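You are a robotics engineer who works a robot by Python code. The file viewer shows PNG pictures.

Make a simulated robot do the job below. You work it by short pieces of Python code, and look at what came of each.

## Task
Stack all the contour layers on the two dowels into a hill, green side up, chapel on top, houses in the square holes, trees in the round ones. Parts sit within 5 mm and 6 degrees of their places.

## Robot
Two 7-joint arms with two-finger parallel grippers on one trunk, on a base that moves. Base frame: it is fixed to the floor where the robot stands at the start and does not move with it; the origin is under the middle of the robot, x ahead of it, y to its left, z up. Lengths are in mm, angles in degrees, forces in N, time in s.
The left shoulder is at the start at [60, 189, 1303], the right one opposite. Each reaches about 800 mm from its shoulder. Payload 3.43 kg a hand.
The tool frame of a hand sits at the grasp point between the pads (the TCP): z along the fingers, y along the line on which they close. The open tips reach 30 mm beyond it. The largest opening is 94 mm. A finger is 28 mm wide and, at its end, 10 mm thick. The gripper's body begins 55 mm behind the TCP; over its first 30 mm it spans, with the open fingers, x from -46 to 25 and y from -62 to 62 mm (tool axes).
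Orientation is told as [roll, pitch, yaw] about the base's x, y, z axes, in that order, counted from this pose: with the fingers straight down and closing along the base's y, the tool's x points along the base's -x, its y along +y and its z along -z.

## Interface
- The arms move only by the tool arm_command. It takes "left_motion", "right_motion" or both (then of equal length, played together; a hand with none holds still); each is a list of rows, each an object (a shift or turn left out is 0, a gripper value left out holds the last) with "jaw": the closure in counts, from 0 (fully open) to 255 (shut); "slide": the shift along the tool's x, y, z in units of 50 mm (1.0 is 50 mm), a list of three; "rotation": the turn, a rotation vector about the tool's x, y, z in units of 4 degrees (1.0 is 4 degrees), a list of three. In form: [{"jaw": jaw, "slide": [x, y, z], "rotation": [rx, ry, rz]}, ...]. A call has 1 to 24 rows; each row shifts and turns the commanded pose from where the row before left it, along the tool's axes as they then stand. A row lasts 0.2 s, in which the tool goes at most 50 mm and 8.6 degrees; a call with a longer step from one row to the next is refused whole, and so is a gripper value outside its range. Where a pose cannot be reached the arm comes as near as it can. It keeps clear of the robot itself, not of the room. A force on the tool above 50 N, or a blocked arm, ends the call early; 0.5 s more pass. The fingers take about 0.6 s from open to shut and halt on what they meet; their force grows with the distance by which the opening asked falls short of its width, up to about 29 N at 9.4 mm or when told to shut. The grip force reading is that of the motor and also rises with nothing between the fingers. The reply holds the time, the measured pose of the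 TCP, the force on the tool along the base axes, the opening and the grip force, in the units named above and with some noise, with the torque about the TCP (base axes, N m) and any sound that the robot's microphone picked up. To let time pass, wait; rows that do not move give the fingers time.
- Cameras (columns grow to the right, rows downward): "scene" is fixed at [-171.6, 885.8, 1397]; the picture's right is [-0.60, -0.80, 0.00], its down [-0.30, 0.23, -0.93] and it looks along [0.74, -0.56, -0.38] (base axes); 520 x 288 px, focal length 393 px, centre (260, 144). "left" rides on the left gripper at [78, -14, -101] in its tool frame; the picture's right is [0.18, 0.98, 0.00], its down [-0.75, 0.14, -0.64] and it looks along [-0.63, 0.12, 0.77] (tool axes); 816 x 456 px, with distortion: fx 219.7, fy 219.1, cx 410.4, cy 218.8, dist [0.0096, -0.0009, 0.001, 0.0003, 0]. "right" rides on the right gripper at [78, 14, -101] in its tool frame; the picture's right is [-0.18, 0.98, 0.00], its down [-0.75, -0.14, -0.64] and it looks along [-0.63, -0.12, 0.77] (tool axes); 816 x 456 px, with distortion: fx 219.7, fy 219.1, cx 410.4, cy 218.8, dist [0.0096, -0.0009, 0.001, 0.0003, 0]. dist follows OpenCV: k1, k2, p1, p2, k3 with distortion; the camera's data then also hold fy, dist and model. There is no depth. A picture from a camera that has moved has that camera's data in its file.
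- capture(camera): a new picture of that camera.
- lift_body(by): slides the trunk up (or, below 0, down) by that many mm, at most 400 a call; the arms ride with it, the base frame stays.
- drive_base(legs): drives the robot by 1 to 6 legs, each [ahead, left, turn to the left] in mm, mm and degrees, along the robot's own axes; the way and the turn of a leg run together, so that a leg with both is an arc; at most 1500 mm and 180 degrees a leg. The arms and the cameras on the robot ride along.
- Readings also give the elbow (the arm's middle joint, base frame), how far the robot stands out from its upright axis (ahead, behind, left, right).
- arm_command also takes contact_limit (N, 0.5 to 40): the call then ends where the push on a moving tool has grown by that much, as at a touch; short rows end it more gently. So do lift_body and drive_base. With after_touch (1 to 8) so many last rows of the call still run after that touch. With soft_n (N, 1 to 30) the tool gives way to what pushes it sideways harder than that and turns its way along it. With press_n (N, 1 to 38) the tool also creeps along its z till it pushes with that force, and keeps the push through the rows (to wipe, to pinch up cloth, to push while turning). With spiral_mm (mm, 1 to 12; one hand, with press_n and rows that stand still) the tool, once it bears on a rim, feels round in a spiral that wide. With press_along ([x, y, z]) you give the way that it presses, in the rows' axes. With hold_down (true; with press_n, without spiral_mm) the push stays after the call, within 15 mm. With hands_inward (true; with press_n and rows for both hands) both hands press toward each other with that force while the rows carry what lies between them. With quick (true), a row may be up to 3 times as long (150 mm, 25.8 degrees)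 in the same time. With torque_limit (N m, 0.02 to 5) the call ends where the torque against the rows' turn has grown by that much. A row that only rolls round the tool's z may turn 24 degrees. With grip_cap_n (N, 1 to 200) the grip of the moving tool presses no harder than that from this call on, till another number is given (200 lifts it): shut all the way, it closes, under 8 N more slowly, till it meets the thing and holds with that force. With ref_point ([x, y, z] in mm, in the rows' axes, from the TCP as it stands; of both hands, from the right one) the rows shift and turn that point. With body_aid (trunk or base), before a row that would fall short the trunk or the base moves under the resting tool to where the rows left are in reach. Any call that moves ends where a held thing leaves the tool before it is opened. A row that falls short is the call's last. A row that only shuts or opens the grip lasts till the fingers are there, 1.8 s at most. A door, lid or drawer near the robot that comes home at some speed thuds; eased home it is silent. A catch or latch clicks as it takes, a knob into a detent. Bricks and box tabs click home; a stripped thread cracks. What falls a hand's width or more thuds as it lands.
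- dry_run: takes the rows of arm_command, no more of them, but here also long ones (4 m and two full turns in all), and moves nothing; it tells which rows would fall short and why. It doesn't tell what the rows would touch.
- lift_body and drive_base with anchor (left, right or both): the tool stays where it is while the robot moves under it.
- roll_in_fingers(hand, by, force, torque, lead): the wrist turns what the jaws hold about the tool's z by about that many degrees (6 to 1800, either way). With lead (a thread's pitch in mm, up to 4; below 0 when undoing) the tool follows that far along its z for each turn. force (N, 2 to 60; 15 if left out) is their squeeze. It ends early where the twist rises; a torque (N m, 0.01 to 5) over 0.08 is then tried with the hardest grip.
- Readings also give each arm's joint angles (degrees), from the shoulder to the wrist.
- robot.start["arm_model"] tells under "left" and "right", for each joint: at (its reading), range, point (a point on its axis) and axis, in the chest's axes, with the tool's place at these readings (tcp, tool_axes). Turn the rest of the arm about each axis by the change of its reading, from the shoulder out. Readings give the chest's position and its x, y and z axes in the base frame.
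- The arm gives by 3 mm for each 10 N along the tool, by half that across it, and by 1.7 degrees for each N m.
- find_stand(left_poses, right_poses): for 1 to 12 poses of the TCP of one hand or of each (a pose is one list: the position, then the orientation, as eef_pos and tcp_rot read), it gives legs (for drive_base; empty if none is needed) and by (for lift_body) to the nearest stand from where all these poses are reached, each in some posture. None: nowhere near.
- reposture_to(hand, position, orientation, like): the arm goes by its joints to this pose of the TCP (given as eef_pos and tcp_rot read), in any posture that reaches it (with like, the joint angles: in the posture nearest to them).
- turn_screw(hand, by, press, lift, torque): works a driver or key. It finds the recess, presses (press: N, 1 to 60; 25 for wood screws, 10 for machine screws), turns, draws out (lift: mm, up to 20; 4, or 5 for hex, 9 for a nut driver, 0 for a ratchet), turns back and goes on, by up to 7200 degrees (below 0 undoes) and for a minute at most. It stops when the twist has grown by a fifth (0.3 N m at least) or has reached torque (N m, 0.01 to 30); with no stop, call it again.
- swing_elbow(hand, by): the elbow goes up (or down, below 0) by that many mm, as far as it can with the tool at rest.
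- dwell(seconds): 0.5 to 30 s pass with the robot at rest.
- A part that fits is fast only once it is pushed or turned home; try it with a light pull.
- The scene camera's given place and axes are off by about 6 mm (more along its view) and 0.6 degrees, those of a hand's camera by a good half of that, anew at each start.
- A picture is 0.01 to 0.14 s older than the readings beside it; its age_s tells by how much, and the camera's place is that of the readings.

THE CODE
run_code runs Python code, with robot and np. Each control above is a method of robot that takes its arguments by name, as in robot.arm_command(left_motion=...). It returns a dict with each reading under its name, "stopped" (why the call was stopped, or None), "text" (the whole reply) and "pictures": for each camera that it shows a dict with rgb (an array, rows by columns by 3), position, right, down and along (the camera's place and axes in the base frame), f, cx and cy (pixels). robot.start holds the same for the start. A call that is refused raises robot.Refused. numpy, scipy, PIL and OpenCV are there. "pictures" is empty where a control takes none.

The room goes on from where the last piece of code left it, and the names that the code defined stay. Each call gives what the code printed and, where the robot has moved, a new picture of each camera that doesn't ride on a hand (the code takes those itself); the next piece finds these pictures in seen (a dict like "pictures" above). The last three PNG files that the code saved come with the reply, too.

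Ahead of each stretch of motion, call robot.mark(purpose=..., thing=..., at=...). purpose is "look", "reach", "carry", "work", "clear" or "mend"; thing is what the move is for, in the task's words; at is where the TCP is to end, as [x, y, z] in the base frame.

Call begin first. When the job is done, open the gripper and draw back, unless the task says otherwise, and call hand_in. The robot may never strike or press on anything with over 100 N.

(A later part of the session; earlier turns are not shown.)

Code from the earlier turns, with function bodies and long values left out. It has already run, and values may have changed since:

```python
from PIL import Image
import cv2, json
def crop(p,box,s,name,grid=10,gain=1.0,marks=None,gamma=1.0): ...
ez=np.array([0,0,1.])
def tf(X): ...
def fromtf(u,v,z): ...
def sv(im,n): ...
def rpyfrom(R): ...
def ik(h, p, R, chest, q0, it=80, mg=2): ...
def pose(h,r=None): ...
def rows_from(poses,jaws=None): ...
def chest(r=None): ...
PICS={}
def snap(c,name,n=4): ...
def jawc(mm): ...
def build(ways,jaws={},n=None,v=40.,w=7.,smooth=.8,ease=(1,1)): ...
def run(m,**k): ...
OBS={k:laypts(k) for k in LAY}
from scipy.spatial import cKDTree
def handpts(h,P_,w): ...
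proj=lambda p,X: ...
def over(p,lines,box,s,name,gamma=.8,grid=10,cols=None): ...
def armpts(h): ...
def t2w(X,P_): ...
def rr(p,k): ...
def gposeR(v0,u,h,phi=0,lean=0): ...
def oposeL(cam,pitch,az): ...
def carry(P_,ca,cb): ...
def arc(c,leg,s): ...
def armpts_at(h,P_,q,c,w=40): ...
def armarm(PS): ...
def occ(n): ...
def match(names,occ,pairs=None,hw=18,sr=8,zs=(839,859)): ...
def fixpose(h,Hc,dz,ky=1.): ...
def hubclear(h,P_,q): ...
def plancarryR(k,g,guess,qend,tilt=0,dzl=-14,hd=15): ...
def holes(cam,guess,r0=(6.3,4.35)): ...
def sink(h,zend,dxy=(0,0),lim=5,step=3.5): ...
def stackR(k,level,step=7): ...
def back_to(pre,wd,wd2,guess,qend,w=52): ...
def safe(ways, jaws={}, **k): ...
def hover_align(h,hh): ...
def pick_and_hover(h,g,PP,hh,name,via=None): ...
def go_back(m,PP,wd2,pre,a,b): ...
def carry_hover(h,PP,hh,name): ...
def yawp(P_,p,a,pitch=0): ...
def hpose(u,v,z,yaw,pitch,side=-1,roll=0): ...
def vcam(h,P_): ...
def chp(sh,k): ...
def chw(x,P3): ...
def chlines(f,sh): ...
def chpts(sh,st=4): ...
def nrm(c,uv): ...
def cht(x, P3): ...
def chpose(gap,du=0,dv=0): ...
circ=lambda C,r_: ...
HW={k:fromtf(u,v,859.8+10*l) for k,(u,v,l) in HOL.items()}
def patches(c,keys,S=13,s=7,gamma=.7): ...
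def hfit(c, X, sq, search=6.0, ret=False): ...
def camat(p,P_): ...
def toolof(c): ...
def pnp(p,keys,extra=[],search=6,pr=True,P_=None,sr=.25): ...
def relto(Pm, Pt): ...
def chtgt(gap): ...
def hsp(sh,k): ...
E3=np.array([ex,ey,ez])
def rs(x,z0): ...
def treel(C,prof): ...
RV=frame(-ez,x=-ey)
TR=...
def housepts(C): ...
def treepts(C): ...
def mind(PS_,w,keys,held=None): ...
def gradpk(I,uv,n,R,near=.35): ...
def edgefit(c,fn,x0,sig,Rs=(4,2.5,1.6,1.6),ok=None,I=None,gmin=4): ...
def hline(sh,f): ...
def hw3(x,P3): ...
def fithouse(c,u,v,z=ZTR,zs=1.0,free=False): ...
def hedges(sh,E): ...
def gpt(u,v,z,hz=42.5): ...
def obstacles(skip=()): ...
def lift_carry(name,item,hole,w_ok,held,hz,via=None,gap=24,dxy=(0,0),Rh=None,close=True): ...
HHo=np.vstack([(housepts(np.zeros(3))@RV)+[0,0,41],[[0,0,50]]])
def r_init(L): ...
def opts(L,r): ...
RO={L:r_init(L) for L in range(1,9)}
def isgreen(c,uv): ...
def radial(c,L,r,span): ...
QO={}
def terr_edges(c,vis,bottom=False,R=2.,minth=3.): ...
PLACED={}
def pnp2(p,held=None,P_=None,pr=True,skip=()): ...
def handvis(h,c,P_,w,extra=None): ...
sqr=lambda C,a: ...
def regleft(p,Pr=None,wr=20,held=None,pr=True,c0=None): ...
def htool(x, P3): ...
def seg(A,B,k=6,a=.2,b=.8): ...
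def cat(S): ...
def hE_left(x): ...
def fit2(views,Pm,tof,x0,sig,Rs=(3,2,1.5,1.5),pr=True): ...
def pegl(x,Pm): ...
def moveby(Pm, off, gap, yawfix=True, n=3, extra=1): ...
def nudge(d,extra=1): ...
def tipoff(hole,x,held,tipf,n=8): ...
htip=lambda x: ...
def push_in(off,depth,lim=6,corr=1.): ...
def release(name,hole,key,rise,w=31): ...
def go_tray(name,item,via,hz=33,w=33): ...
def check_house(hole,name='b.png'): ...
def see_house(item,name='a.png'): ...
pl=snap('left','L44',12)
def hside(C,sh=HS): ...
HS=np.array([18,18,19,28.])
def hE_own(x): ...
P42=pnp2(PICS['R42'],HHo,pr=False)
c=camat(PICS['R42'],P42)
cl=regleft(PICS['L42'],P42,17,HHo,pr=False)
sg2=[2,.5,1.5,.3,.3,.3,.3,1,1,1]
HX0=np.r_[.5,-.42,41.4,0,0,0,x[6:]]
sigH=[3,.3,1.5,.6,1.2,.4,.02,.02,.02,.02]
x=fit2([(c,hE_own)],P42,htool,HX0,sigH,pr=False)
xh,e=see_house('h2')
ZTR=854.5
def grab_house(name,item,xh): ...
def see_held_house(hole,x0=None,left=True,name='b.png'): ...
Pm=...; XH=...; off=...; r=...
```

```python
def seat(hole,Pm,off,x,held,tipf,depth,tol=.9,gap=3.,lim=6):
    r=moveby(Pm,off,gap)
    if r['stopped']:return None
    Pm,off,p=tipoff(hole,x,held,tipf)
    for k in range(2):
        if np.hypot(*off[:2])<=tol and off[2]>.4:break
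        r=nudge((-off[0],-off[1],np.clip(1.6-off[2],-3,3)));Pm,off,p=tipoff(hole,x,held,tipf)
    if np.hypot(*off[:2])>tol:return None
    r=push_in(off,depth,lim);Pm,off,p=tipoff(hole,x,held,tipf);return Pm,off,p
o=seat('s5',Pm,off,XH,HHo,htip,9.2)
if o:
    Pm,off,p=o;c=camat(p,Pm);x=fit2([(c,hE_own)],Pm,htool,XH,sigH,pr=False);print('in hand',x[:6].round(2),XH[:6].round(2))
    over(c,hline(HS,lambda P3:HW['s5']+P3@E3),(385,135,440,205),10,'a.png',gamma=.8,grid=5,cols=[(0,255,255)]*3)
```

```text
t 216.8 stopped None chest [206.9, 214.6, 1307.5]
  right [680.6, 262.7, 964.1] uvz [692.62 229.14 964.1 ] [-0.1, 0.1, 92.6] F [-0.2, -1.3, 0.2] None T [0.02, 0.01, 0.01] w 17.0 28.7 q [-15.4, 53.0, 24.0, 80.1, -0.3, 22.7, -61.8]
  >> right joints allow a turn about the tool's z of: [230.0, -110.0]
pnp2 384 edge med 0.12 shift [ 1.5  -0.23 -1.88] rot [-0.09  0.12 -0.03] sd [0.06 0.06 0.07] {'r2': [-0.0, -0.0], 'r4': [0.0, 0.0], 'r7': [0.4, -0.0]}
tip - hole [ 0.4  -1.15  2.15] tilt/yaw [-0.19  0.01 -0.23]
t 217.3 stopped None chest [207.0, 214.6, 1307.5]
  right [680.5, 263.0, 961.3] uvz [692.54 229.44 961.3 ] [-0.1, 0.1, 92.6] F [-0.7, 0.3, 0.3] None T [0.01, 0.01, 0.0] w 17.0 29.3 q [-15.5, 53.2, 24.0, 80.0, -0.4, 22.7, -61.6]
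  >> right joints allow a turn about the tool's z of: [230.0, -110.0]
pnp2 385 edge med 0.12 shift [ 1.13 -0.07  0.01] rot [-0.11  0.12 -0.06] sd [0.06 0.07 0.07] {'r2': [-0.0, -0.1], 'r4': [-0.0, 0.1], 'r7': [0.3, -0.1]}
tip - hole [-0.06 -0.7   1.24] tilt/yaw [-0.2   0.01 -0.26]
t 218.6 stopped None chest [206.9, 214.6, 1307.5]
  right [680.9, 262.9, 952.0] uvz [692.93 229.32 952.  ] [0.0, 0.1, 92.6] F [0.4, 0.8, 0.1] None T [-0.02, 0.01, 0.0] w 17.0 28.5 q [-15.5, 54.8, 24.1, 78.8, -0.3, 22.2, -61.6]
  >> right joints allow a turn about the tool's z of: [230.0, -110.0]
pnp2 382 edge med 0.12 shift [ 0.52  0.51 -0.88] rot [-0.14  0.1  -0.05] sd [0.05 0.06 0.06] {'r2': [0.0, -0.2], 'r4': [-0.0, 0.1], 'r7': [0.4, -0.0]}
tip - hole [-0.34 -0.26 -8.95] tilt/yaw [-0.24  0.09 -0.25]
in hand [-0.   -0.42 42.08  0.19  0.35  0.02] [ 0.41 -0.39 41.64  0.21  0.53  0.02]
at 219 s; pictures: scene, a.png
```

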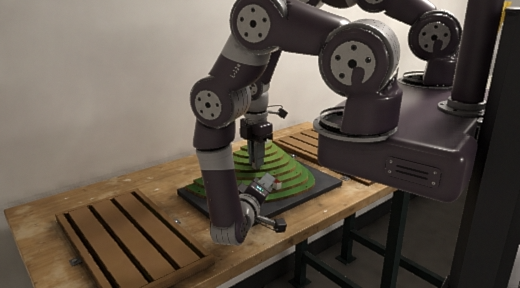

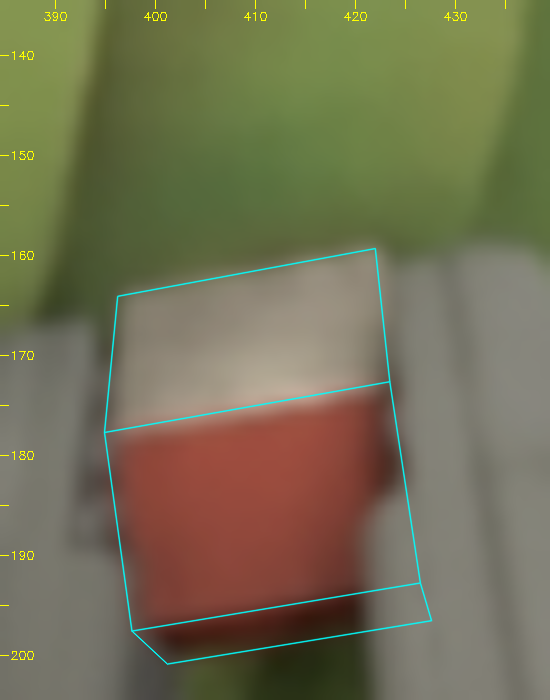

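```python
r=release('second house','s5','h2',30)
if not r['stopped']:
    check_house('s5')
    r=go_tray('third house','h3',[(672,175,998),(530,-110,968)])
    if r and not r['stopped']:xh,e=see_house('h3')
```

```text
t 220.1 stopped None chest [207.1, 214.6, 1307.5]
  right [680.9, 264.6, 982.6] uvz [693.01 231.02 982.6 ] [0.0, 0.1, 92.6] F [-0.3, -0.5, 0.0] None T [-0.01, -0.01, 0.02] w 30.8 0.1 q [-15.5, 50.1, 23.7, 81.8, -0.3, 24.3, -61.6]
  >> right joints allow a turn about the tool's z of: [230.0, -110.0]
pnp2 381 edge med 0.11 shift [ 0.96 -0.99 -1.37] rot [-0.15  0.11 -0.08] sd [0.08 0.09 0.09] {'r4': [-0.0, 0.1], 'r7': [0.4, -0.0]}
house - hole [-0.28  0.02  0.26] yaw -0.4 0.27
clear [17. 18. 31. 44. 47. 54. 63. 79. 68. 50. 42. 36. 26. 23. 20.] 110
t 224.2 stopped None chest [205.0, 212.4, 1308.5]
  right [521.2, -140.8, 929.1] uvz [ 513.7  -166.09  929.1 ] [0.1, 0.0, 92.8] F [-0.4, 0.3, 0.4] None T [0.01, -0.04, -0.03] w 32.4 0.0 q [57.0, 33.1, 57.4, 89.4, -17.6, 0.1, -117.0]
  >> right joints allow a turn about the tool's z of: [360.0, -200.0]
h3 [ 511.49 -163.85  854.92   -0.04] 0.26
at 224 s; pictures: scene, b.png, a.png
```

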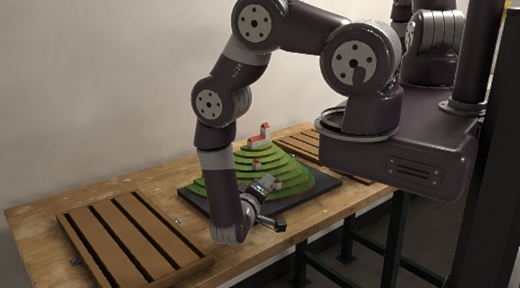

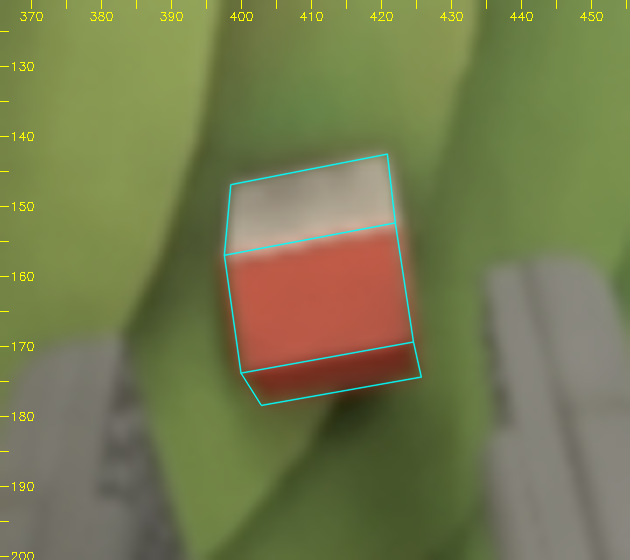

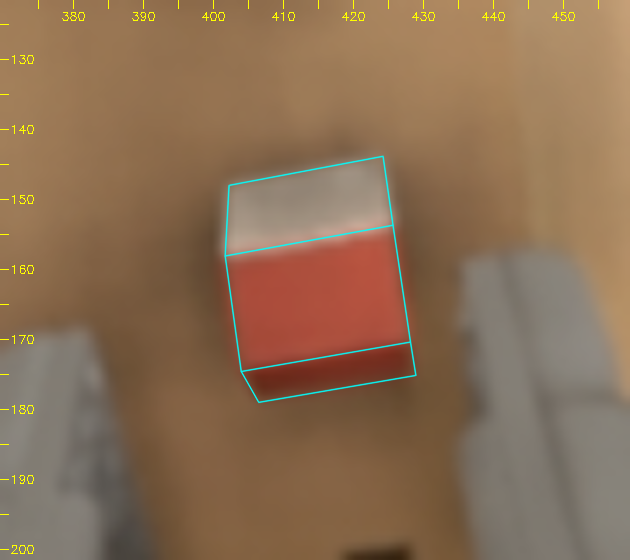

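```python
if e<.45 and grab_house('third house','h3',xh):
    r=lift_carry('third house','h3','s3',None,HHo,50,via=[(528,-105,972),(650,170,1015),(708,296,1005)],gap=20,close=False)
    if r and not r['stopped']:Pm,XH,off=see_held_house('s3',left=False)
```

```text
t 225.9 stopped None chest [205.0, 212.4, 1308.5]
  right [518.3, -139.1, 894.8] uvz [ 510.89 -164.25  894.8 ] [0.2, -0.1, 92.8] F [-0.2, 0.4, 0.0] None T [0.02, -0.03, -0.02] w 17.1 29.1 q [56.9, 35.5, 65.7, 78.7, -18.2, 0.2, -116.4]
  >> right joints allow a turn about the tool's z of: [360.0, -200.0]
20 every row is in reach
clear hand 25.1 held [19. 28. 38. 38. 41. 35. 56. 82. 80. 70. 61. 59. 56. 35. 27. 47. 39. 26. 21.] left arm 106.6
t 230.9 stopped None chest [207.0, 214.7, 1307.6]
  right [703.5, 364.6, 961.9] uvz [720.47 329.8  961.9 ] [-0.1, -0.3, 92.7] F [0.0, -0.5, -0.4] None T [0.0, 0.02, 0.02] w 17.1 29.7 q [-23.9, 65.0, 18.8, 57.4, 0.1, 38.4, -53.7]
  >> right joints allow a turn about the tool's z of: [220.0, -110.0]
pnp2 172 edge med 0.15 shift [ 1.15 -1.36 -0.91] rot [-0.24  0.07  0.04] sd [0.13 0.15 0.13] {'s1': [-0.0, -0.2], 'r2': [-0.2, -0.0]}
own   [ 1.7  -0.34 40.9   0.13  0.22 -0.08] [-0.5  -1.24 21.66]
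left reg 327 [-0.43  0.77  0.44  0.01  0.02 -0.17] med 0.12 sil [ 0.1 -0.1  0.  -0.2  0.1]
at 231 s; pictures: scene, b.png
```

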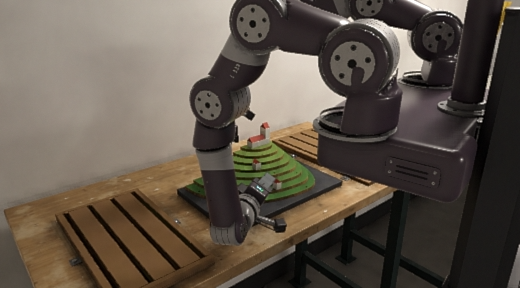

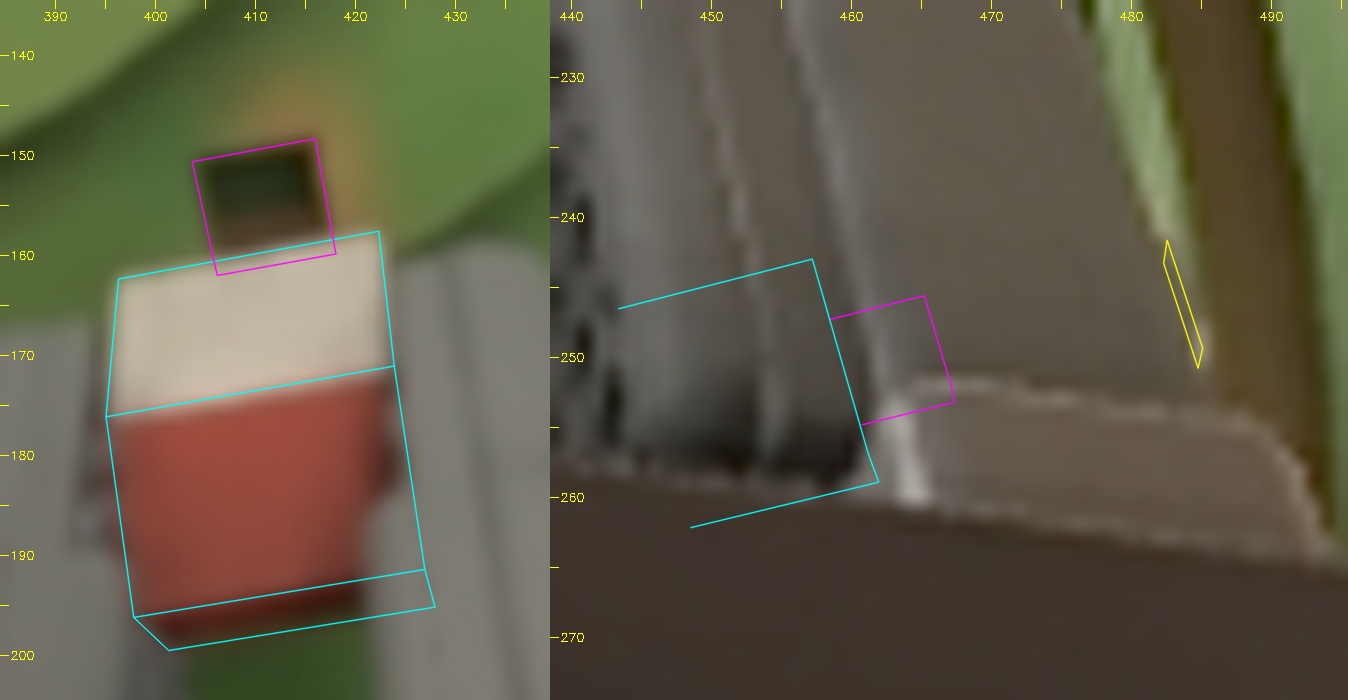

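```python
PICS['R45']=PICS['tmpR'];c45=camat(PICS['R45'],Pm)
for k in('r5','r1b','s1','r2'):
    a=hfit(c45,HW[k],k[0]=='s',6);print(k,tf(HW[k]),a and (tf(a['X']),round(a['con']),round(a['rms'],1),round(a['mpp'],2)))
L_=[]
for L in range(1,9):
    O=opts(L,RO[L]);L_+=[x[None] for x in O[QO[L]][::2]]
over(c45,L_,(220,0,640,260),3,'a.png',gamma=.8,cols=[(255,0,255)]*999)
def sqe(x): return cat([seg(HW['s3']+fromtf(x[0]+a[0],x[1]+a[1],0),HW['s3']+fromtf(x[0]+b[0],x[1]+b[1],0),5,.2,.7) for a,b in(((-5,-5),(5,-5)),((-5,-5),(-5,3)),((5,-5),(5,3)))])
print(edgefit(c45,sqe,[0,0],[2,2],Rs=(1.5,1.5),I=c45['rgb'][...,1:2].astype(np.float32))[:2])
```

```text
r5 [[757.4 278.8 909.8]] (array([[757.47, 278.67, 909.8 ]]), 49, np.float64(1.1), np.float64(0.66))
r1b [[747.  396.  869.8]] (array([[747.51, 394.21, 869.8 ]]), 20, np.float64(2.2), np.float64(1.35))
s1 [[641.4 342.4 869.8]] (array([[641.36, 342.55, 869.8 ]]), 52, np.float64(3.8), np.float64(1.03))
r2 [[636.66 293.65 879.8 ]] (array([[636.55, 293.69, 879.8 ]]), 54, np.float64(0.9), np.float64(0.77))
(array([ 0.  , -0.02]), 0.17527674695396972)
at 231 s; pictures: a.png
```

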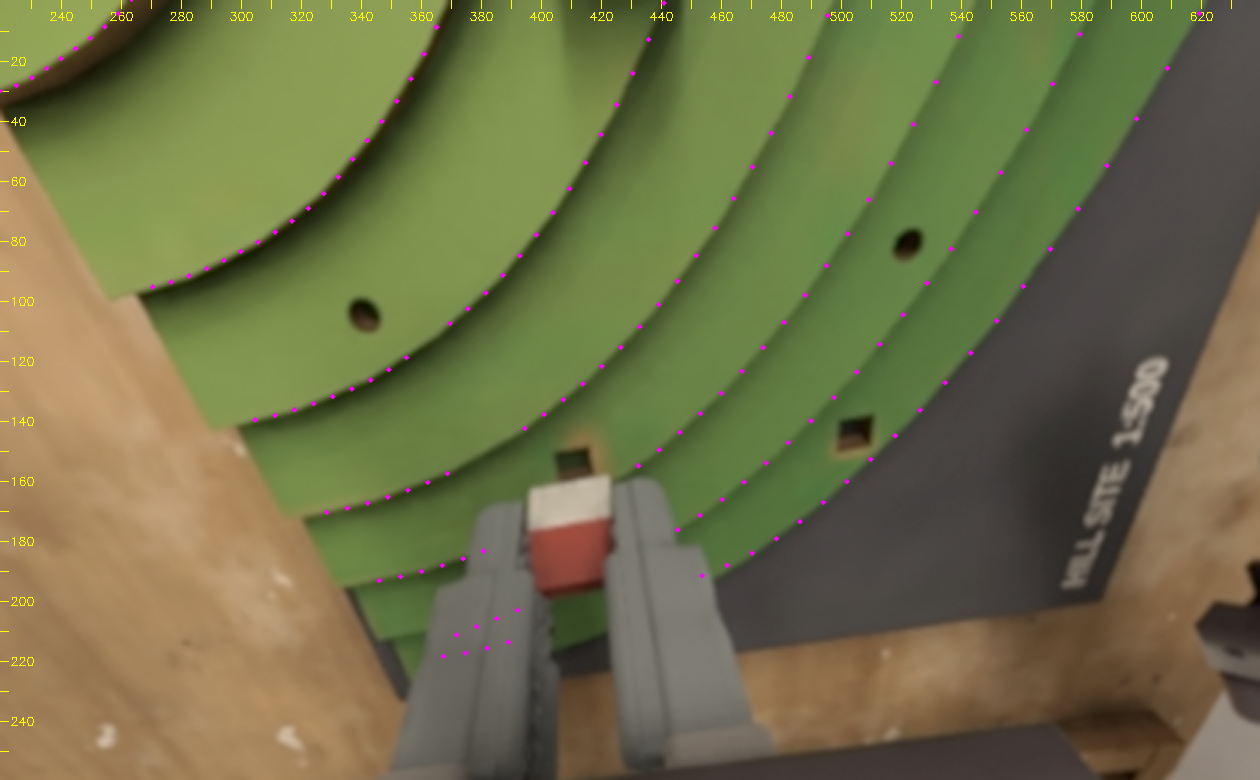

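```python
HW['r5']=fromtf(757.45,278.7,909.8);ROUGH={'r1b'}
XH[2]=40.9
o=seat('s3',Pm,off,XH,HHo,htip,8.9,tol=1.0)
if o:
    Pm,off,p=o;c=camat(p,Pm);x=fit2([(c,hE_own)],Pm,htool,XH,sigH,pr=False);print('in hand',x[:6].round(2),XH[:6].round(2))
    over(c,hline(HS,lambda P3:HW['s3']+P3@E3),(385,135,440,205),10,'a.png',gamma=.8,grid=5,cols=[(0,255,255)]*3)
```

```text
t 231.8 stopped None chest [207.1, 214.7, 1307.6]
  right [705.0, 366.6, 942.7] uvz [722.07 331.72 942.7 ] [-0.2, -0.2, 92.7] F [0.8, -0.7, -0.1] None T [0.03, 0.01, 0.02] w 17.1 29.0 q [-24.0, 68.5, 18.3, 54.8, 0.0, 38.0, -53.7]
  >> right joints allow a turn about the tool's z of: [220.0, -110.0]
pnp2 163 edge med 0.16 shift [ 0.51 -2.39 -0.63] rot [-0.18  0.2   0.04] sd [0.09 0.08 0.09] {'s1': [-0.1, -0.3], 'r2': [-0.2, -0.0], 'r5': [-0.1, -0.1]}
tip - hole [ 0.43 -0.38  2.75] tilt/yaw [ 0.03  0.01 -0.06]
t 233.3 stopped None chest [207.0, 214.6, 1307.6]
  right [704.3, 365.5, 931.8] uvz [721.31 330.66 931.8 ] [-0.1, -0.2, 92.7] F [-1.1, -1.3, 1.4] None T [0.01, 0.0, 0.02] w 17.1 29.2 q [-24.1, 70.5, 18.0, 53.4, 0.0, 37.7, -53.5]
  >> right joints allow a turn about the tool's z of: [220.0, -110.0]
pnp2 161 edge med 0.19 shift [ 0.4  -0.87 -0.84] rot [-0.19  0.11  0.05] sd [0.09 0.06 0.08] {'s1': [-0.0, -0.3], 'r2': [-0.1, -0.0], 'r5': [-0.1, -0.1]}
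tip - hole [-0.45  0.06 -8.37] tilt/yaw [ 0.01  0.02 -0.05]
in hand [ 1.22 -0.38 41.66  0.19  0.23 -0.18] [ 1.7  -0.34 40.9   0.13  0.22 -0.08]
at 233 s; pictures: scene, a.png
```

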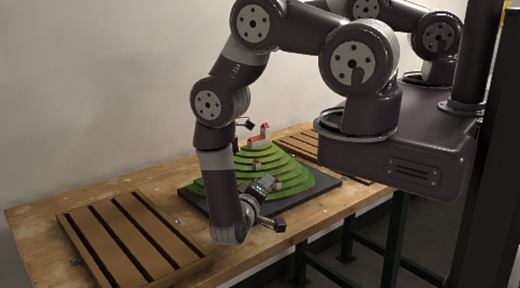

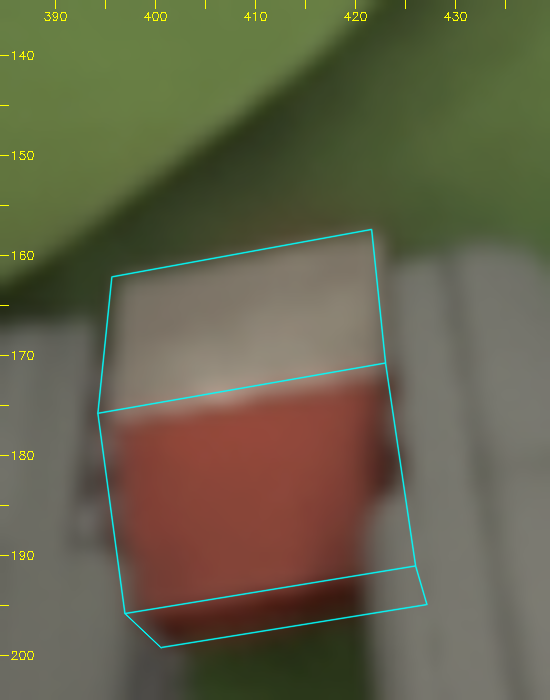

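```python
r=release('third house','s3','h3',32)
if not r['stopped']:
    check_house('s3')
    r=go_tray('fourth house','h4',[(706,290,995),(650,160,998),(526,-150,968)])
    if r and not r['stopped']:xh,e=see_house('h4');PICS['R46']=PICS['tmp']
```

```text
t 234.6 stopped None chest [206.6, 214.6, 1307.6]
  right [702.8, 364.9, 962.9] uvz [719.79 330.13 962.9 ] [-0.1, -0.2, 92.7] F [-0.5, 0.5, -0.3] None T [-0.02, 0.02, -0.03] w 30.8 0.0 q [-24.1, 65.1, 18.8, 57.2, 0.0, 38.7, -53.5]
  >> right joints allow a turn about the tool's z of: [220.0, -110.0]
pnp2 161 edge med 0.15 shift [ 1.02 -0.4  -1.29] rot [-0.15  0.09  0.05] sd [0.12 0.12 0.11] {'s1': [-0.1, -0.4], 'r2': [-0.2, -0.1], 'r5': [-0.1, -0.1]}
house - hole [-0.73 -0.32  1.87] yaw -0.4 0.27
clear [17. 22. 39. 37. 30. 35. 49. 54. 60. 68. 84. 65. 50. 45. 41. 35. 27. 24. 20.] 100
t 239.3 stopped None chest [206.1, 212.1, 1307.6]
  right [525.0, -191.0, 931.1] uvz [ 515.04 -216.42  931.1 ] [-0.1, 0.1, 93.0] F [0.2, -0.2, -0.5] None T [-0.01, 0.0, 0.02] w 32.2 0.0 q [63.3, 48.5, 30.8, 100.6, -32.1, -0.2, -109.1]
  >> right joints allow a turn about the tool's z of: [360.0, -190.0]
h4 [ 511.81 -214.75  853.08    0.06] 0.19
at 239 s; pictures: scene, b.png, a.png
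```

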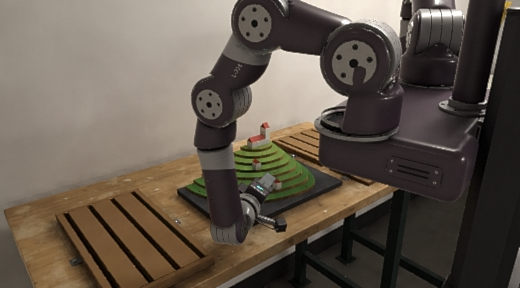

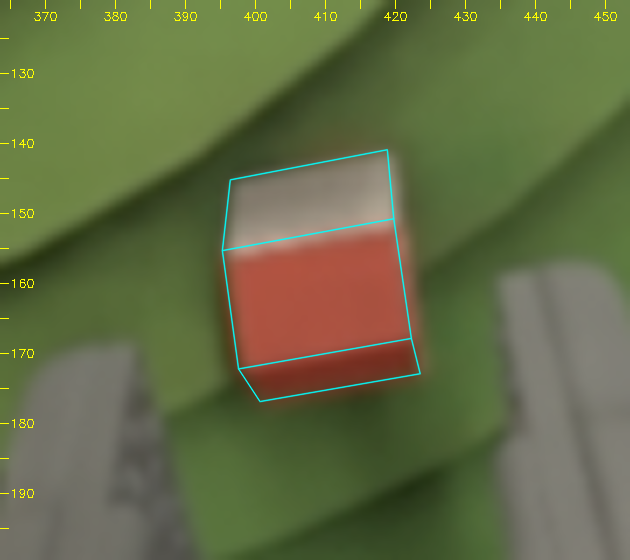

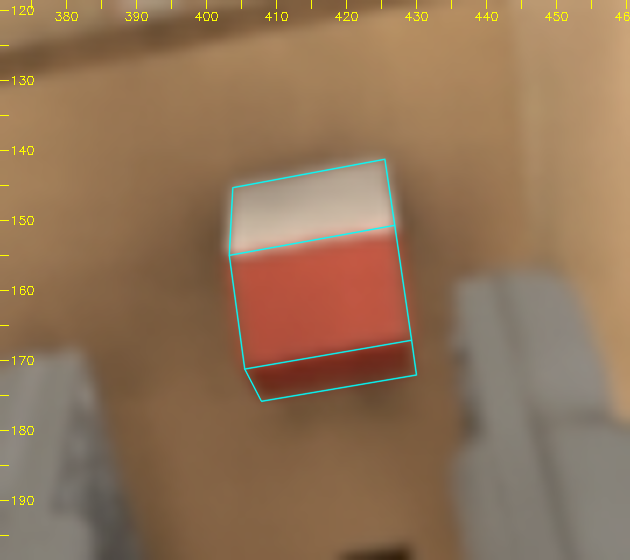

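```python
xh[2]=854.3
if e<.45 and grab_house('fourth house','h4',xh):
    r=lift_carry('fourth house','h4','s1',None,HHo,50,via=[(522,-150,968),(610,170,988),(636,305,978)],gap=21,close=False)
    if r and not r['stopped']:Pm,XH,off=see_held_house('s1',left=True)
```

```text
t 241.0 stopped None chest [206.1, 212.0, 1307.6]
  right [521.7, -190.1, 899.7] uvz [ 511.79 -215.36  899.7 ] [0.0, 0.0, 93.0] F [0.6, 0.2, -0.4] None T [0.0, -0.01, -0.01] w 17.2 28.8 q [63.6, 49.4, 40.8, 89.8, -32.4, -0.1, -109.1]
  >> right joints allow a turn about the tool's z of: [360.0, -190.0]
21 every row is in reach
clear hand 25.0 held [24. 33. 40. 41. 41. 37. 31. 44. 70. 72. 61. 54. 49. 48. 31. 35. 43. 36. 25. 22.] left arm 34.5
t 246.2 stopped None chest [206.4, 215.2, 1307.9]
  right [625.8, 372.0, 937.2] uvz [643.22 340.99 937.2 ] [0.0, 0.4, 92.4] F [-0.1, -0.2, -0.1] None T [0.0, 0.02, 0.03] w 17.2 29.2 q [-31.2, 54.5, 37.0, 58.6, -0.6, 30.0, -45.6]
  >> right joints allow a turn about the tool's z of: [210.0, -120.0]
pnp2 149 edge med 0.21 shift [ 0.44 -0.28 -0.09] rot [0.21 0.17 0.17] sd [0.14 0.16 0.14] {'r2': [-0.0, -0.1], 'r5': [-0.1, 0.1]}
own   [ 0.96 -0.27 42.88  0.18  0.02 -0.08] [ 2.41 -2.82 15.81]
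left reg 328 [-0.56  0.88  0.44  0.02  0.03 -0.17] med 0.12 sil [ 0.1 -0.1  0.  -0.2  0.1]
joint [ 0.14 -0.42 44.68  0.09  0.52 -0.  ] [ 2.55 -2.09 14.01]
at 246 s; pictures: scene, b.png
```

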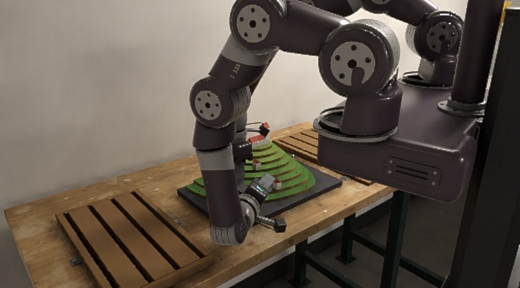

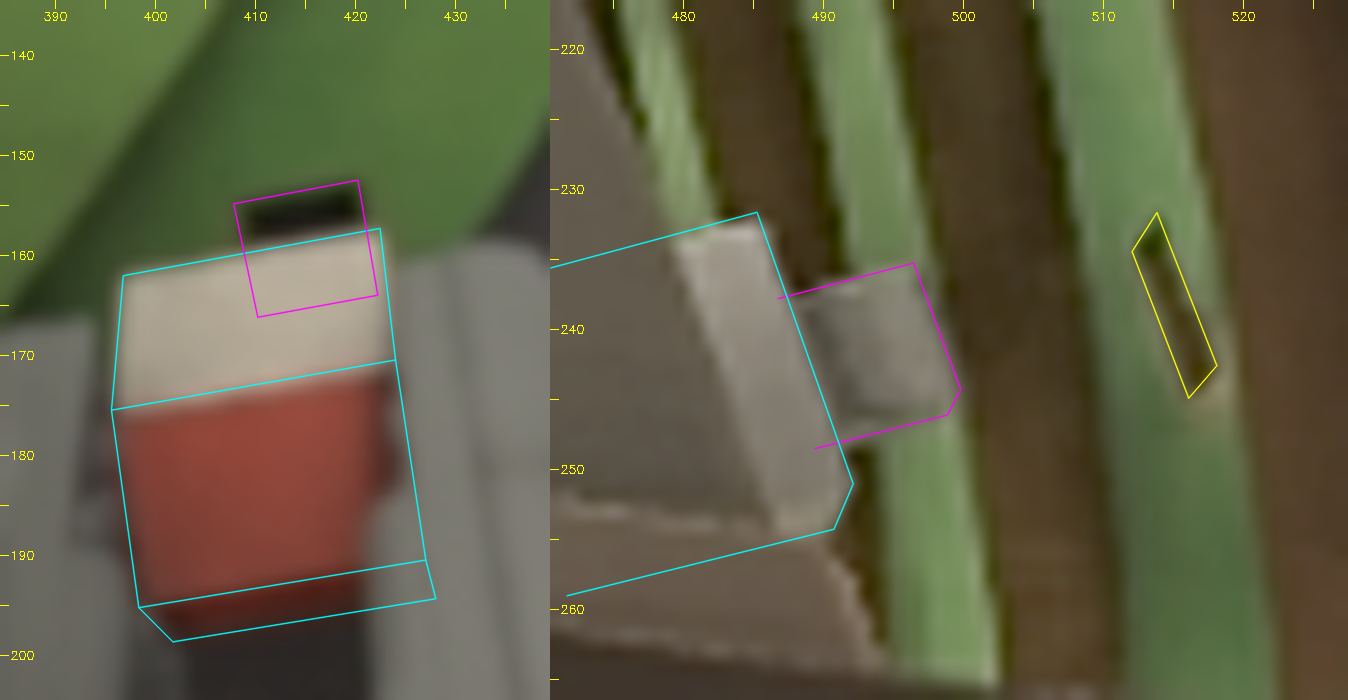

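```python
r=moveby(Pm,off,3.)
HX4=XH.copy();HX4[3:6]=0
Pm,XH,off=see_held_house('s1',x0=HX4,left=True)
```

```text
t 247.1 stopped None chest [206.6, 215.1, 1307.9]
  right [621.7, 374.9, 927.0] uvz [639.27 344.08 927.  ] [-0.3, 0.1, 92.9] F [-0.2, 0.0, 0.3] None T [0.0, -0.02, 0.0] w 17.2 28.9 q [-31.7, 55.9, 37.2, 57.9, -0.6, 28.7, -45.7]
  >> right joints allow a turn about the tool's z of: [210.0, -120.0]
pnp2 149 edge med 0.24 shift [ 1.29 -1.22 -0.34] rot [0.35 0.21 0.15] sd [0.12 0.14 0.14] {'r2': [-0.0, -0.1], 'r5': [-0.3, 0.2]}
own   [ 0.46 -0.34 44.    0.09  0.37 -0.04] [-0.39  0.19  4.23]
left reg 311 [-0.6   0.92  0.35  0.03  0.03 -0.18] med 0.13 sil [ 0.1 -0.  -0.  -0.2  0.1]
joint [ 0.08 -0.42 44.57  0.14  0.21 -0.08] [-0.3   0.6   3.67]
at 247 s; pictures: scene, b.png
```

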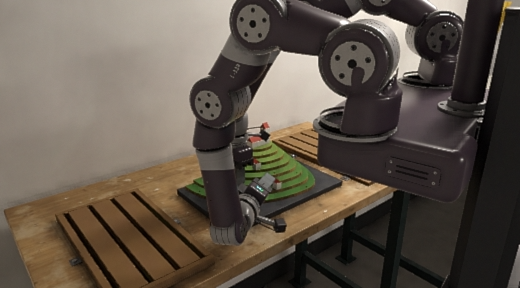

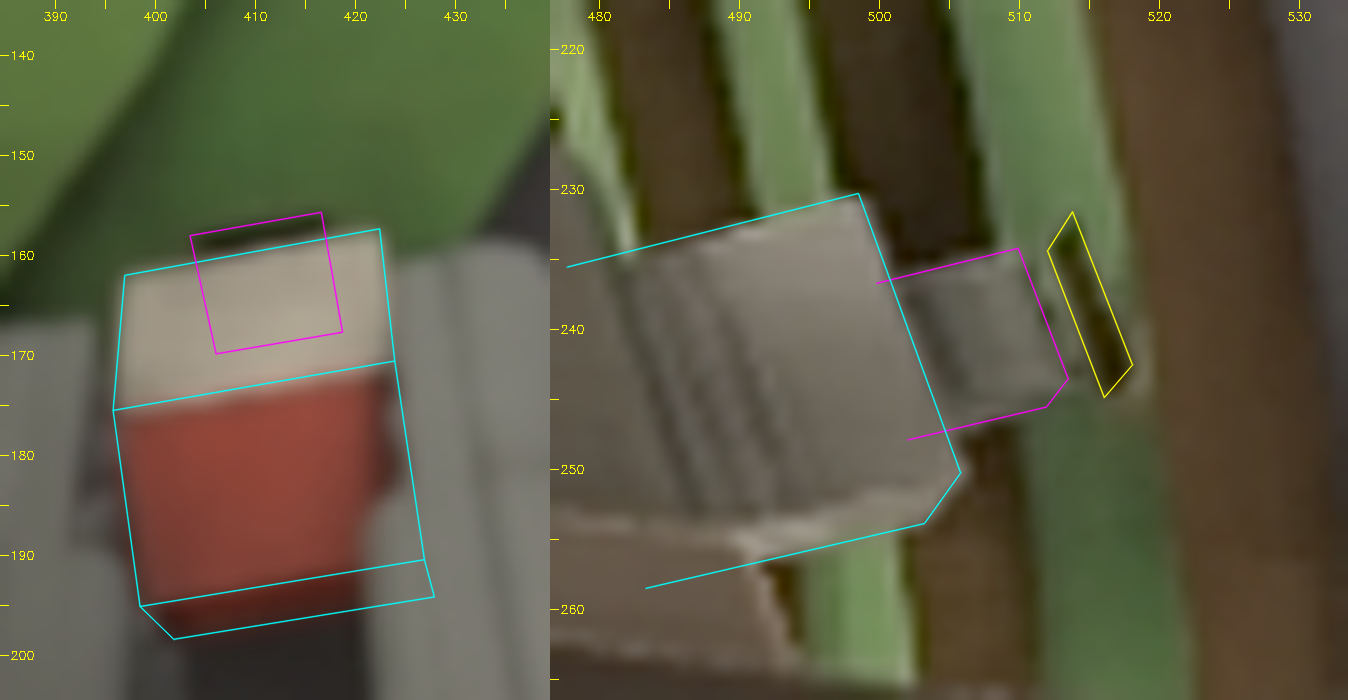

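```python
r=push_in(np.array([-.3,.5,3.7]),9.0)
Pm,XH,off=see_held_house('s1',x0=HX4,left=False)
```

```text
t 248.6 stopped stopped in row 5 (right hand): the force on the tool changed by as much as was asked; the commanded pose now lies on the row's line, as far along as the tool got chest [206.3, 215.0, 1307.9]
  right [623.4, 373.7, 921.1] uvz [640.91 342.8  921.1 ] [-0.3, 0.1, 92.9] F [0.4, -0.4, -0.1] None T [-0.03, -0.01, 0.02] w 17.2 28.6 q [-31.6, 57.1, 36.9, 57.1, -0.6, 28.7, -45.7]
  >> right joints allow a turn about the tool's z of: [210.0, -120.0]
  >> stopped in row 5 (right hand): the force on the tool changed by as much as was asked; the commanded pose now lies on the row's line, as far along as the tool got
pnp2 146 edge med 0.23 shift [0.08 0.13 0.78] rot [0.29 0.2  0.19] sd [0.1  0.12 0.14] {'r2': [-0.0, -0.1], 'r5': [-0.2, 0.3]}
own   [ 0.27 -0.35 43.99  0.12 -0.04 -0.05] [ 0.06  0.45 -0.54]
left reg 305 [-0.56  0.8   0.39 -0.    0.03 -0.18] med 0.15 sil [-0.  -0.1 -0.  -0.3  0.1]
at 249 s; pictures: scene, b.png
```

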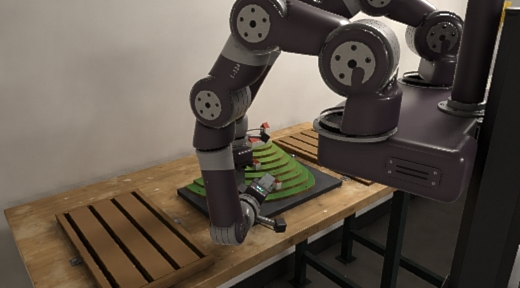

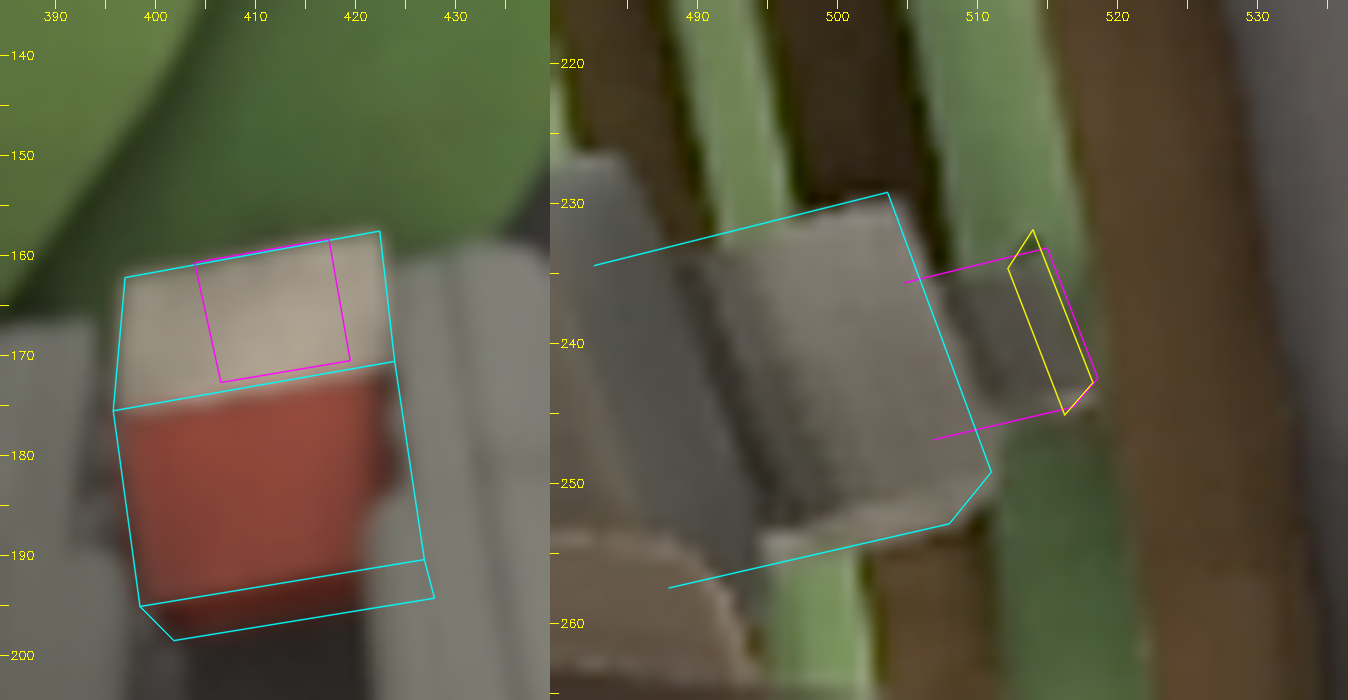

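```python
p=PICS['tmpR'];pl=PICS['tmpL'];c=camat(p,Pm);cl=regleft(pl,Pm,17,HHo)
def hE_left2(x):
    a=4.5+x[6];l=8+x[7]
    return cat([seg((-9,-9,0),(-9,-9,9),5),seg((-a,-a,-l),(-a,-a,0),4,.4,.8),seg((a,a,-l),(a,a,0),4,.4,.8),seg((-9,-9,0),(-9,9,0),2,.05,.15),seg((-9,-9,0),(-9,9,0),2,.85,.95)])
x=fit2([(c,hE_own),(cl,hE_left2)],Pm,htool,HX4,sigH,Rs=(1.6,1.3,1.2));print(tf(t2w(htip(x),Pm)-HW['s1']))
crop(pl,(498,224,524,252),28,'a.png',grid=2,gamma=.6)
pe=PICS['L44'];cle=regleft(pe,pr=False);over(cle,[sqr(HW['s1'],5)],(498,224,524,252),28,'b.png',grid=2,gamma=.6)
over(cl,pegl(x,Pm)+[sqr(HW['s1'],5)],(498,224,524,252),28,'c.png',grid=2,gamma=.6)
sv(np.hstack([np.array(Image.open(n)) for n in('a.png','c.png')]),'a.png');import os;os.remove('c.png')
```

```text
left reg 305 [-0.56  0.8   0.39 -0.    0.03 -0.18] med 0.15 sil [-0.  -0.1 -0.  -0.3  0.1]
fit [-0.14 -0.44 44.75  0.08  0.   -0.05 -0.24  0.63  0.05  0.17] [[-0.1, -0.1, -0.1, -0.1, -0.1, -0.0, -0.0, 0.0, 0.0, -0.1, -0.0, -0.0, -0.0, -0.1, 0.1, -0.0, -0.0, -0.0, 0.1, 0.0, 0.2, -0.1, -0.1, -0.1, -0.0, 0.2, 0.1, 0.1], [0.1, -0.0, -0.2, 0.1, -0.1, 0.6, 0.6, 0.3, -0.4, 0.1, 0.5, 0.6, 0.0, -0.3, -0.1, 0.7, -0.1]]
[[ 0.14  0.86 -1.29]]
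at 249 s; pictures: b.png, a.png
```

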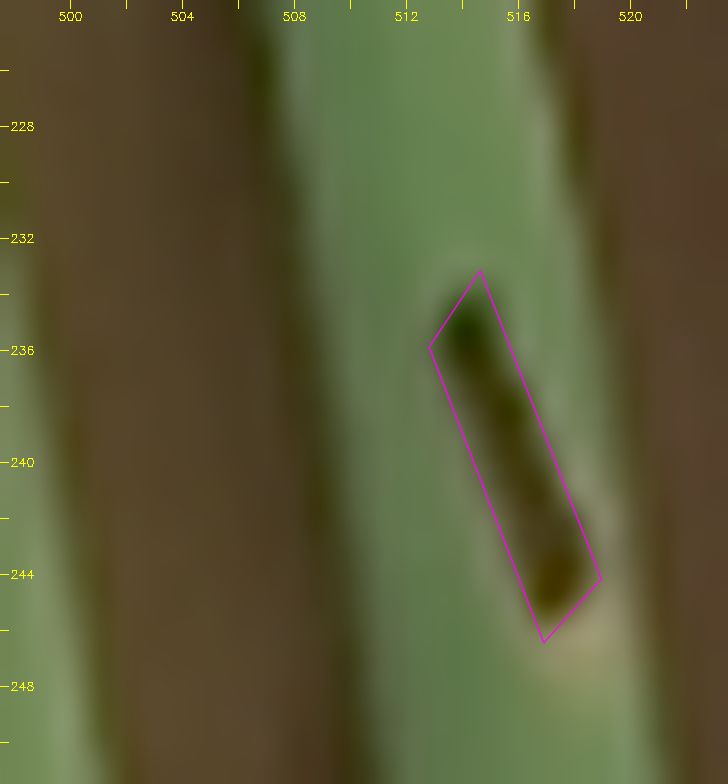

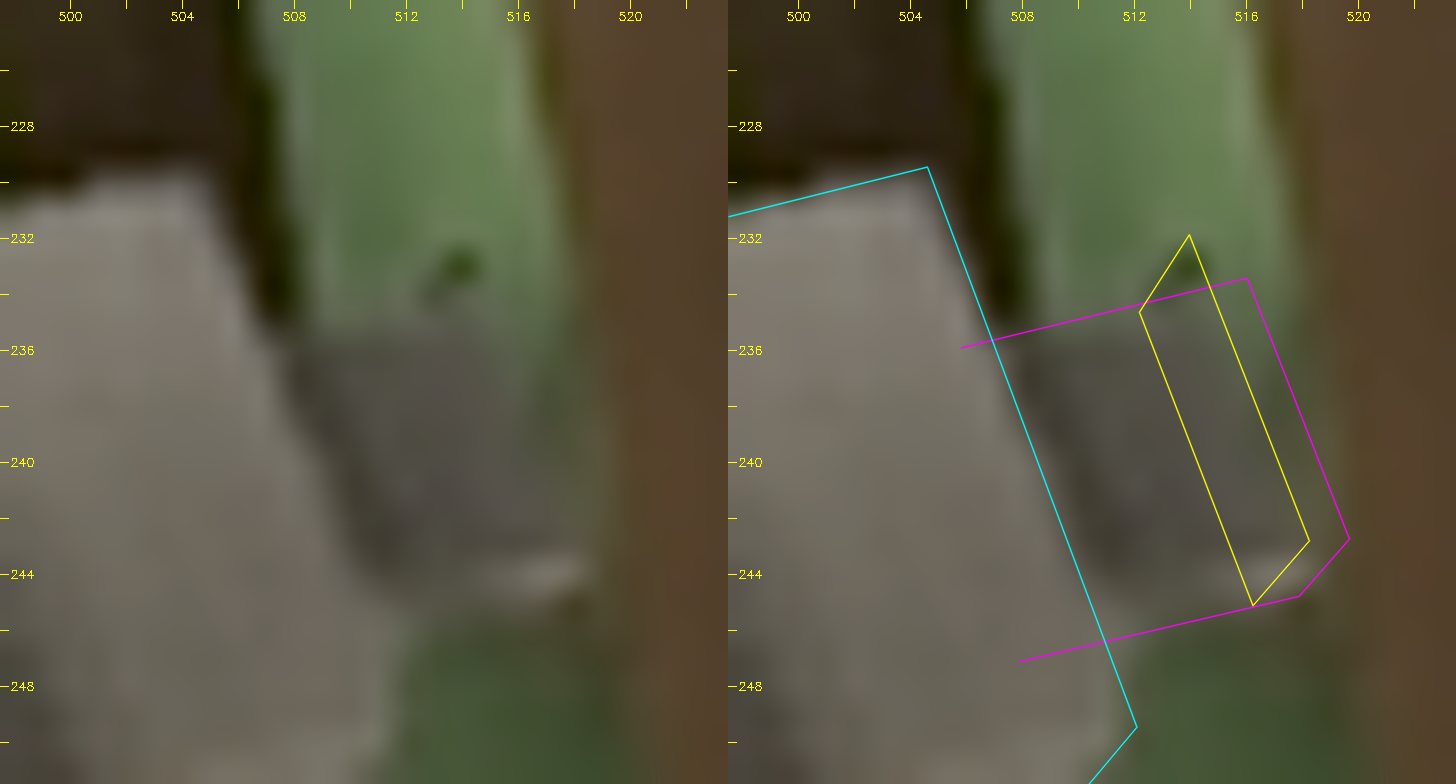

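```python
XH=x.copy()
robot.mark(purpose='carry',thing='fourth house',at=list(HW['s1']+ez*44.7))
P0=pose('right');d=fromtf(-.1,-.85,0)
r=run({'right_motion':rows_from([P0]+[(P0[0]+d-ez*z,P0[1]) for z in (-.4,.4,2.2,4.8,7.7)])},contact_limit=6)
Pm,off,p=tipoff('s1',XH,HHo,htip)
pl=snap('left','tmpL',10);cl=regleft(pl,Pm,17,HHo);over(cl,pegl(XH,Pm)+[sqr(HW['s1'],5)],(485,215,535,262),16,'c.png',grid=5,gamma=.6)
```

```text
t 250.5 stopped stopped in row 5 (right hand): the force on the tool changed by as much as was asked; the commanded pose now lies on the row's line, as far along as the tool got chest [206.3, 215.0, 1307.9]
  right [622.6, 374.6, 915.1] uvz [640.16 343.74 915.1 ] [-0.3, 0.1, 92.9] F [-1.1, -0.1, 0.0] None T [0.06, 0.01, -0.04] w 17.1 29.3 q [-31.6, 58.3, 36.7, 56.3, -0.5, 28.4, -45.8]
  >> right joints allow a turn about the tool's z of: [210.0, -120.0]
  >> stopped in row 5 (right hand): the force on the tool changed by as much as was asked; the commanded pose now lies on the row's line, as far along as the tool got
pnp2 142 edge med 0.27 shift [ 0.86 -0.94 -0.09] rot [0.35 0.26 0.19] sd [0.12 0.13 0.13] {'r2': [-0.0, -0.2], 'r5': [-0.3, 0.2]}
tip - hole [ 0.12  0.79 -8.16] tilt/yaw [ 0.27 -0.05  0.29]
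left reg 291 [-0.5   0.85  0.25  0.01  0.02 -0.18] med 0.14 sil [ 0.  -0.1  0.1 -0.2  0.1]
at 250 s; pictures: scene, c.png
```

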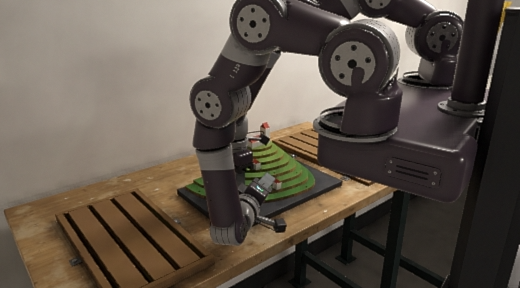

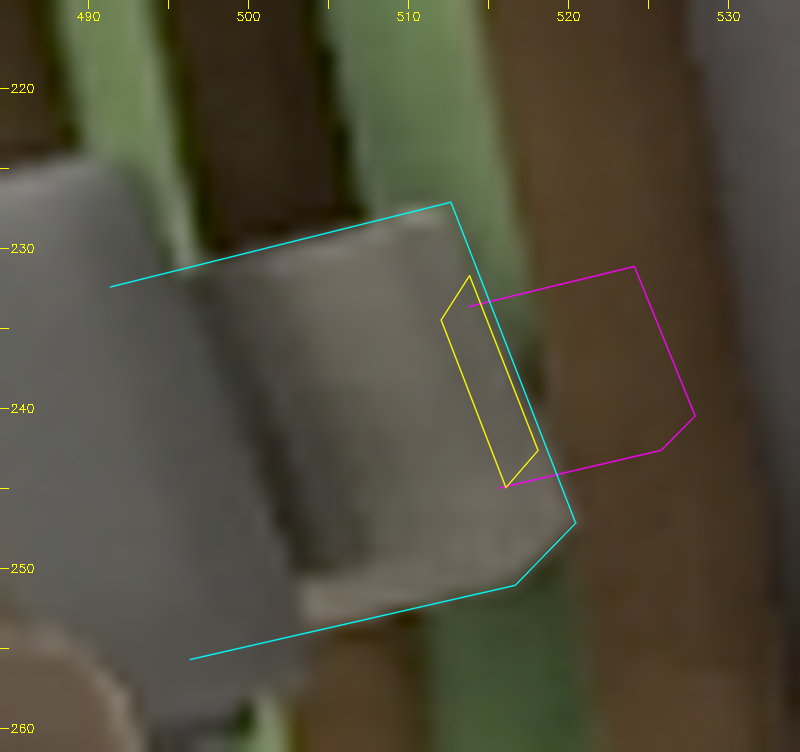

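```python
r=release('fourth house','s1','h4',28)
check_house('s1');PICS['R47']=PICS['chks1']
pl=snap('left','L47',12);cl=regleft(pl);over(cl,hside(HW['s1']),(480,215,535,265),16,'c.png',gamma=.7,grid=5,cols=[(0,255,255)]*9)
HW['r1b']=fromtf(747,395,869.8)
m,_=build({'right':[(HW['r1b']+ez*100,RV),(HW['r1b']+ez*40,RV)]},n=8,smooth=0);print(robot.dry_run(**m)['text'])
PS_=[list(map(float,np.r_[X,rpyfrom(RV)])) for X in [HW['r1b']+ez*40,HW['r1b']+ez*110,HW['r5']+ez*110,HW['r1']+ez*40,fromtf(*TR['t4'],895),fromtf(*TR['t7'],895),fromtf(*TR['t1'],895)]]
print(robot.find_stand(right_poses=PS_)['text'])
c0=chest()
for dx,dy,dh,dz in [(0,0,0,-60),(0,0,6,0),(0,0,10,0),(0,45,0,0),(20,30,0,0)]:
    cc=c0+[dx,dy,dz,dh];print((dx,dy,dh,dz),[ (ik('right',X,RV,cc,[-28,85,10,40,0,45,-50])[0].round(0).tolist()) for X in (HW['r1b']+ez*40,HW['r1b']+ez*110)],ik('right',fromtf(*TR['t4'],895),RV,cc,[57,55,30,90,0,5,-133])[0].round(0))
```

```text
t 252.2 stopped None chest [206.3, 215.1, 1307.9]
  right [622.3, 373.7, 944.1] uvz [639.81 342.85 944.1 ] [-0.2, 0.1, 92.9] F [-0.1, 0.2, 0.5] None T [-0.01, -0.02, 0.0] w 31.2 0.0 q [-31.6, 53.0, 37.4, 59.9, -0.5, 29.5, -45.8]
  >> right joints allow a turn about the tool's z of: [210.0, -120.0]
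pnp2 151 edge med 0.22 shift [ 0.68 -0.7  -1.09] rot [0.19 0.15 0.19] sd [0.12 0.15 0.14] {'r2': [0.0, -0.1], 'r5': [-0.2, 0.1]}
house - hole [-0.14 -0.03  1.62] yaw 0.6 0.26
left reg 300 [-0.57  0.77  0.31 -0.01  0.03 -0.17] med 0.15 sil [-0.  -0.2  0.  -0.3  0. ]
right hand would fall short: row 6, 8 (row 6: joint 6 at its end (1 is at the shoulder); short by 10.0 mm and 0.0 degrees; no clear posture reaches the last pose from here; it does with the base 100.0 mm ahead and 0.0 to the left; it does with the tool turned by [11.0, -10.0, 0.0] degrees about the base axes; with body_aid the robot looks for a place from which the rows are in reach)
legs: [[75.0, 75.0, 0.0]]
by: -100.0
(0, 0, 0, -60) [[-28.0, 88.0, -7.0, 46.0, 0.0, 53.0, -50.0], [-28.0, 82.0, -20.0, 64.0, 0.0, 53.0, -50.0]] [  57.   47.   29.   95.   -0.    9. -134.]
(0, 0, 6, 0) [[-22.0, 91.0, 2.0, 37.0, 0.0, 50.0, -50.0], [-22.0, 75.0, 8.0, 47.0, 0.0, 50.0, -50.0]] [  66.   58.   29.   89.   -1.    4. -137.]
(0, 0, 10, 0) [[-18.0, 85.0, 8.0, 43.0, 0.0, 45.0, -50.0], [-18.0, 71.0, 11.0, 52.0, 0.0, 46.0, -50.0]] [  72.   58.   29.   89.   -1.    4. -139.]
(0, 45, 0, 0) [[-24.0, 87.0, 6.0, 41.0, 0.0, 46.0, -54.0], [-24.0, 72.0, 10.0, 50.0, 0.0, 47.0, -54.0]] [  62.   61.   26.   82.   -0.   11. -139.]
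(20, 30, 0, 0) [[-27.0, 84.0, 8.0, 43.0, 0.0, 45.0, -51.0], [-27.0, 71.0, 11.0, 52.0, 0.0, 46.0, -51.0]] [  62.   59.   28.   87.   -1.    7. -140.]
at 252 s; pictures: scene, b.png, c.png
```

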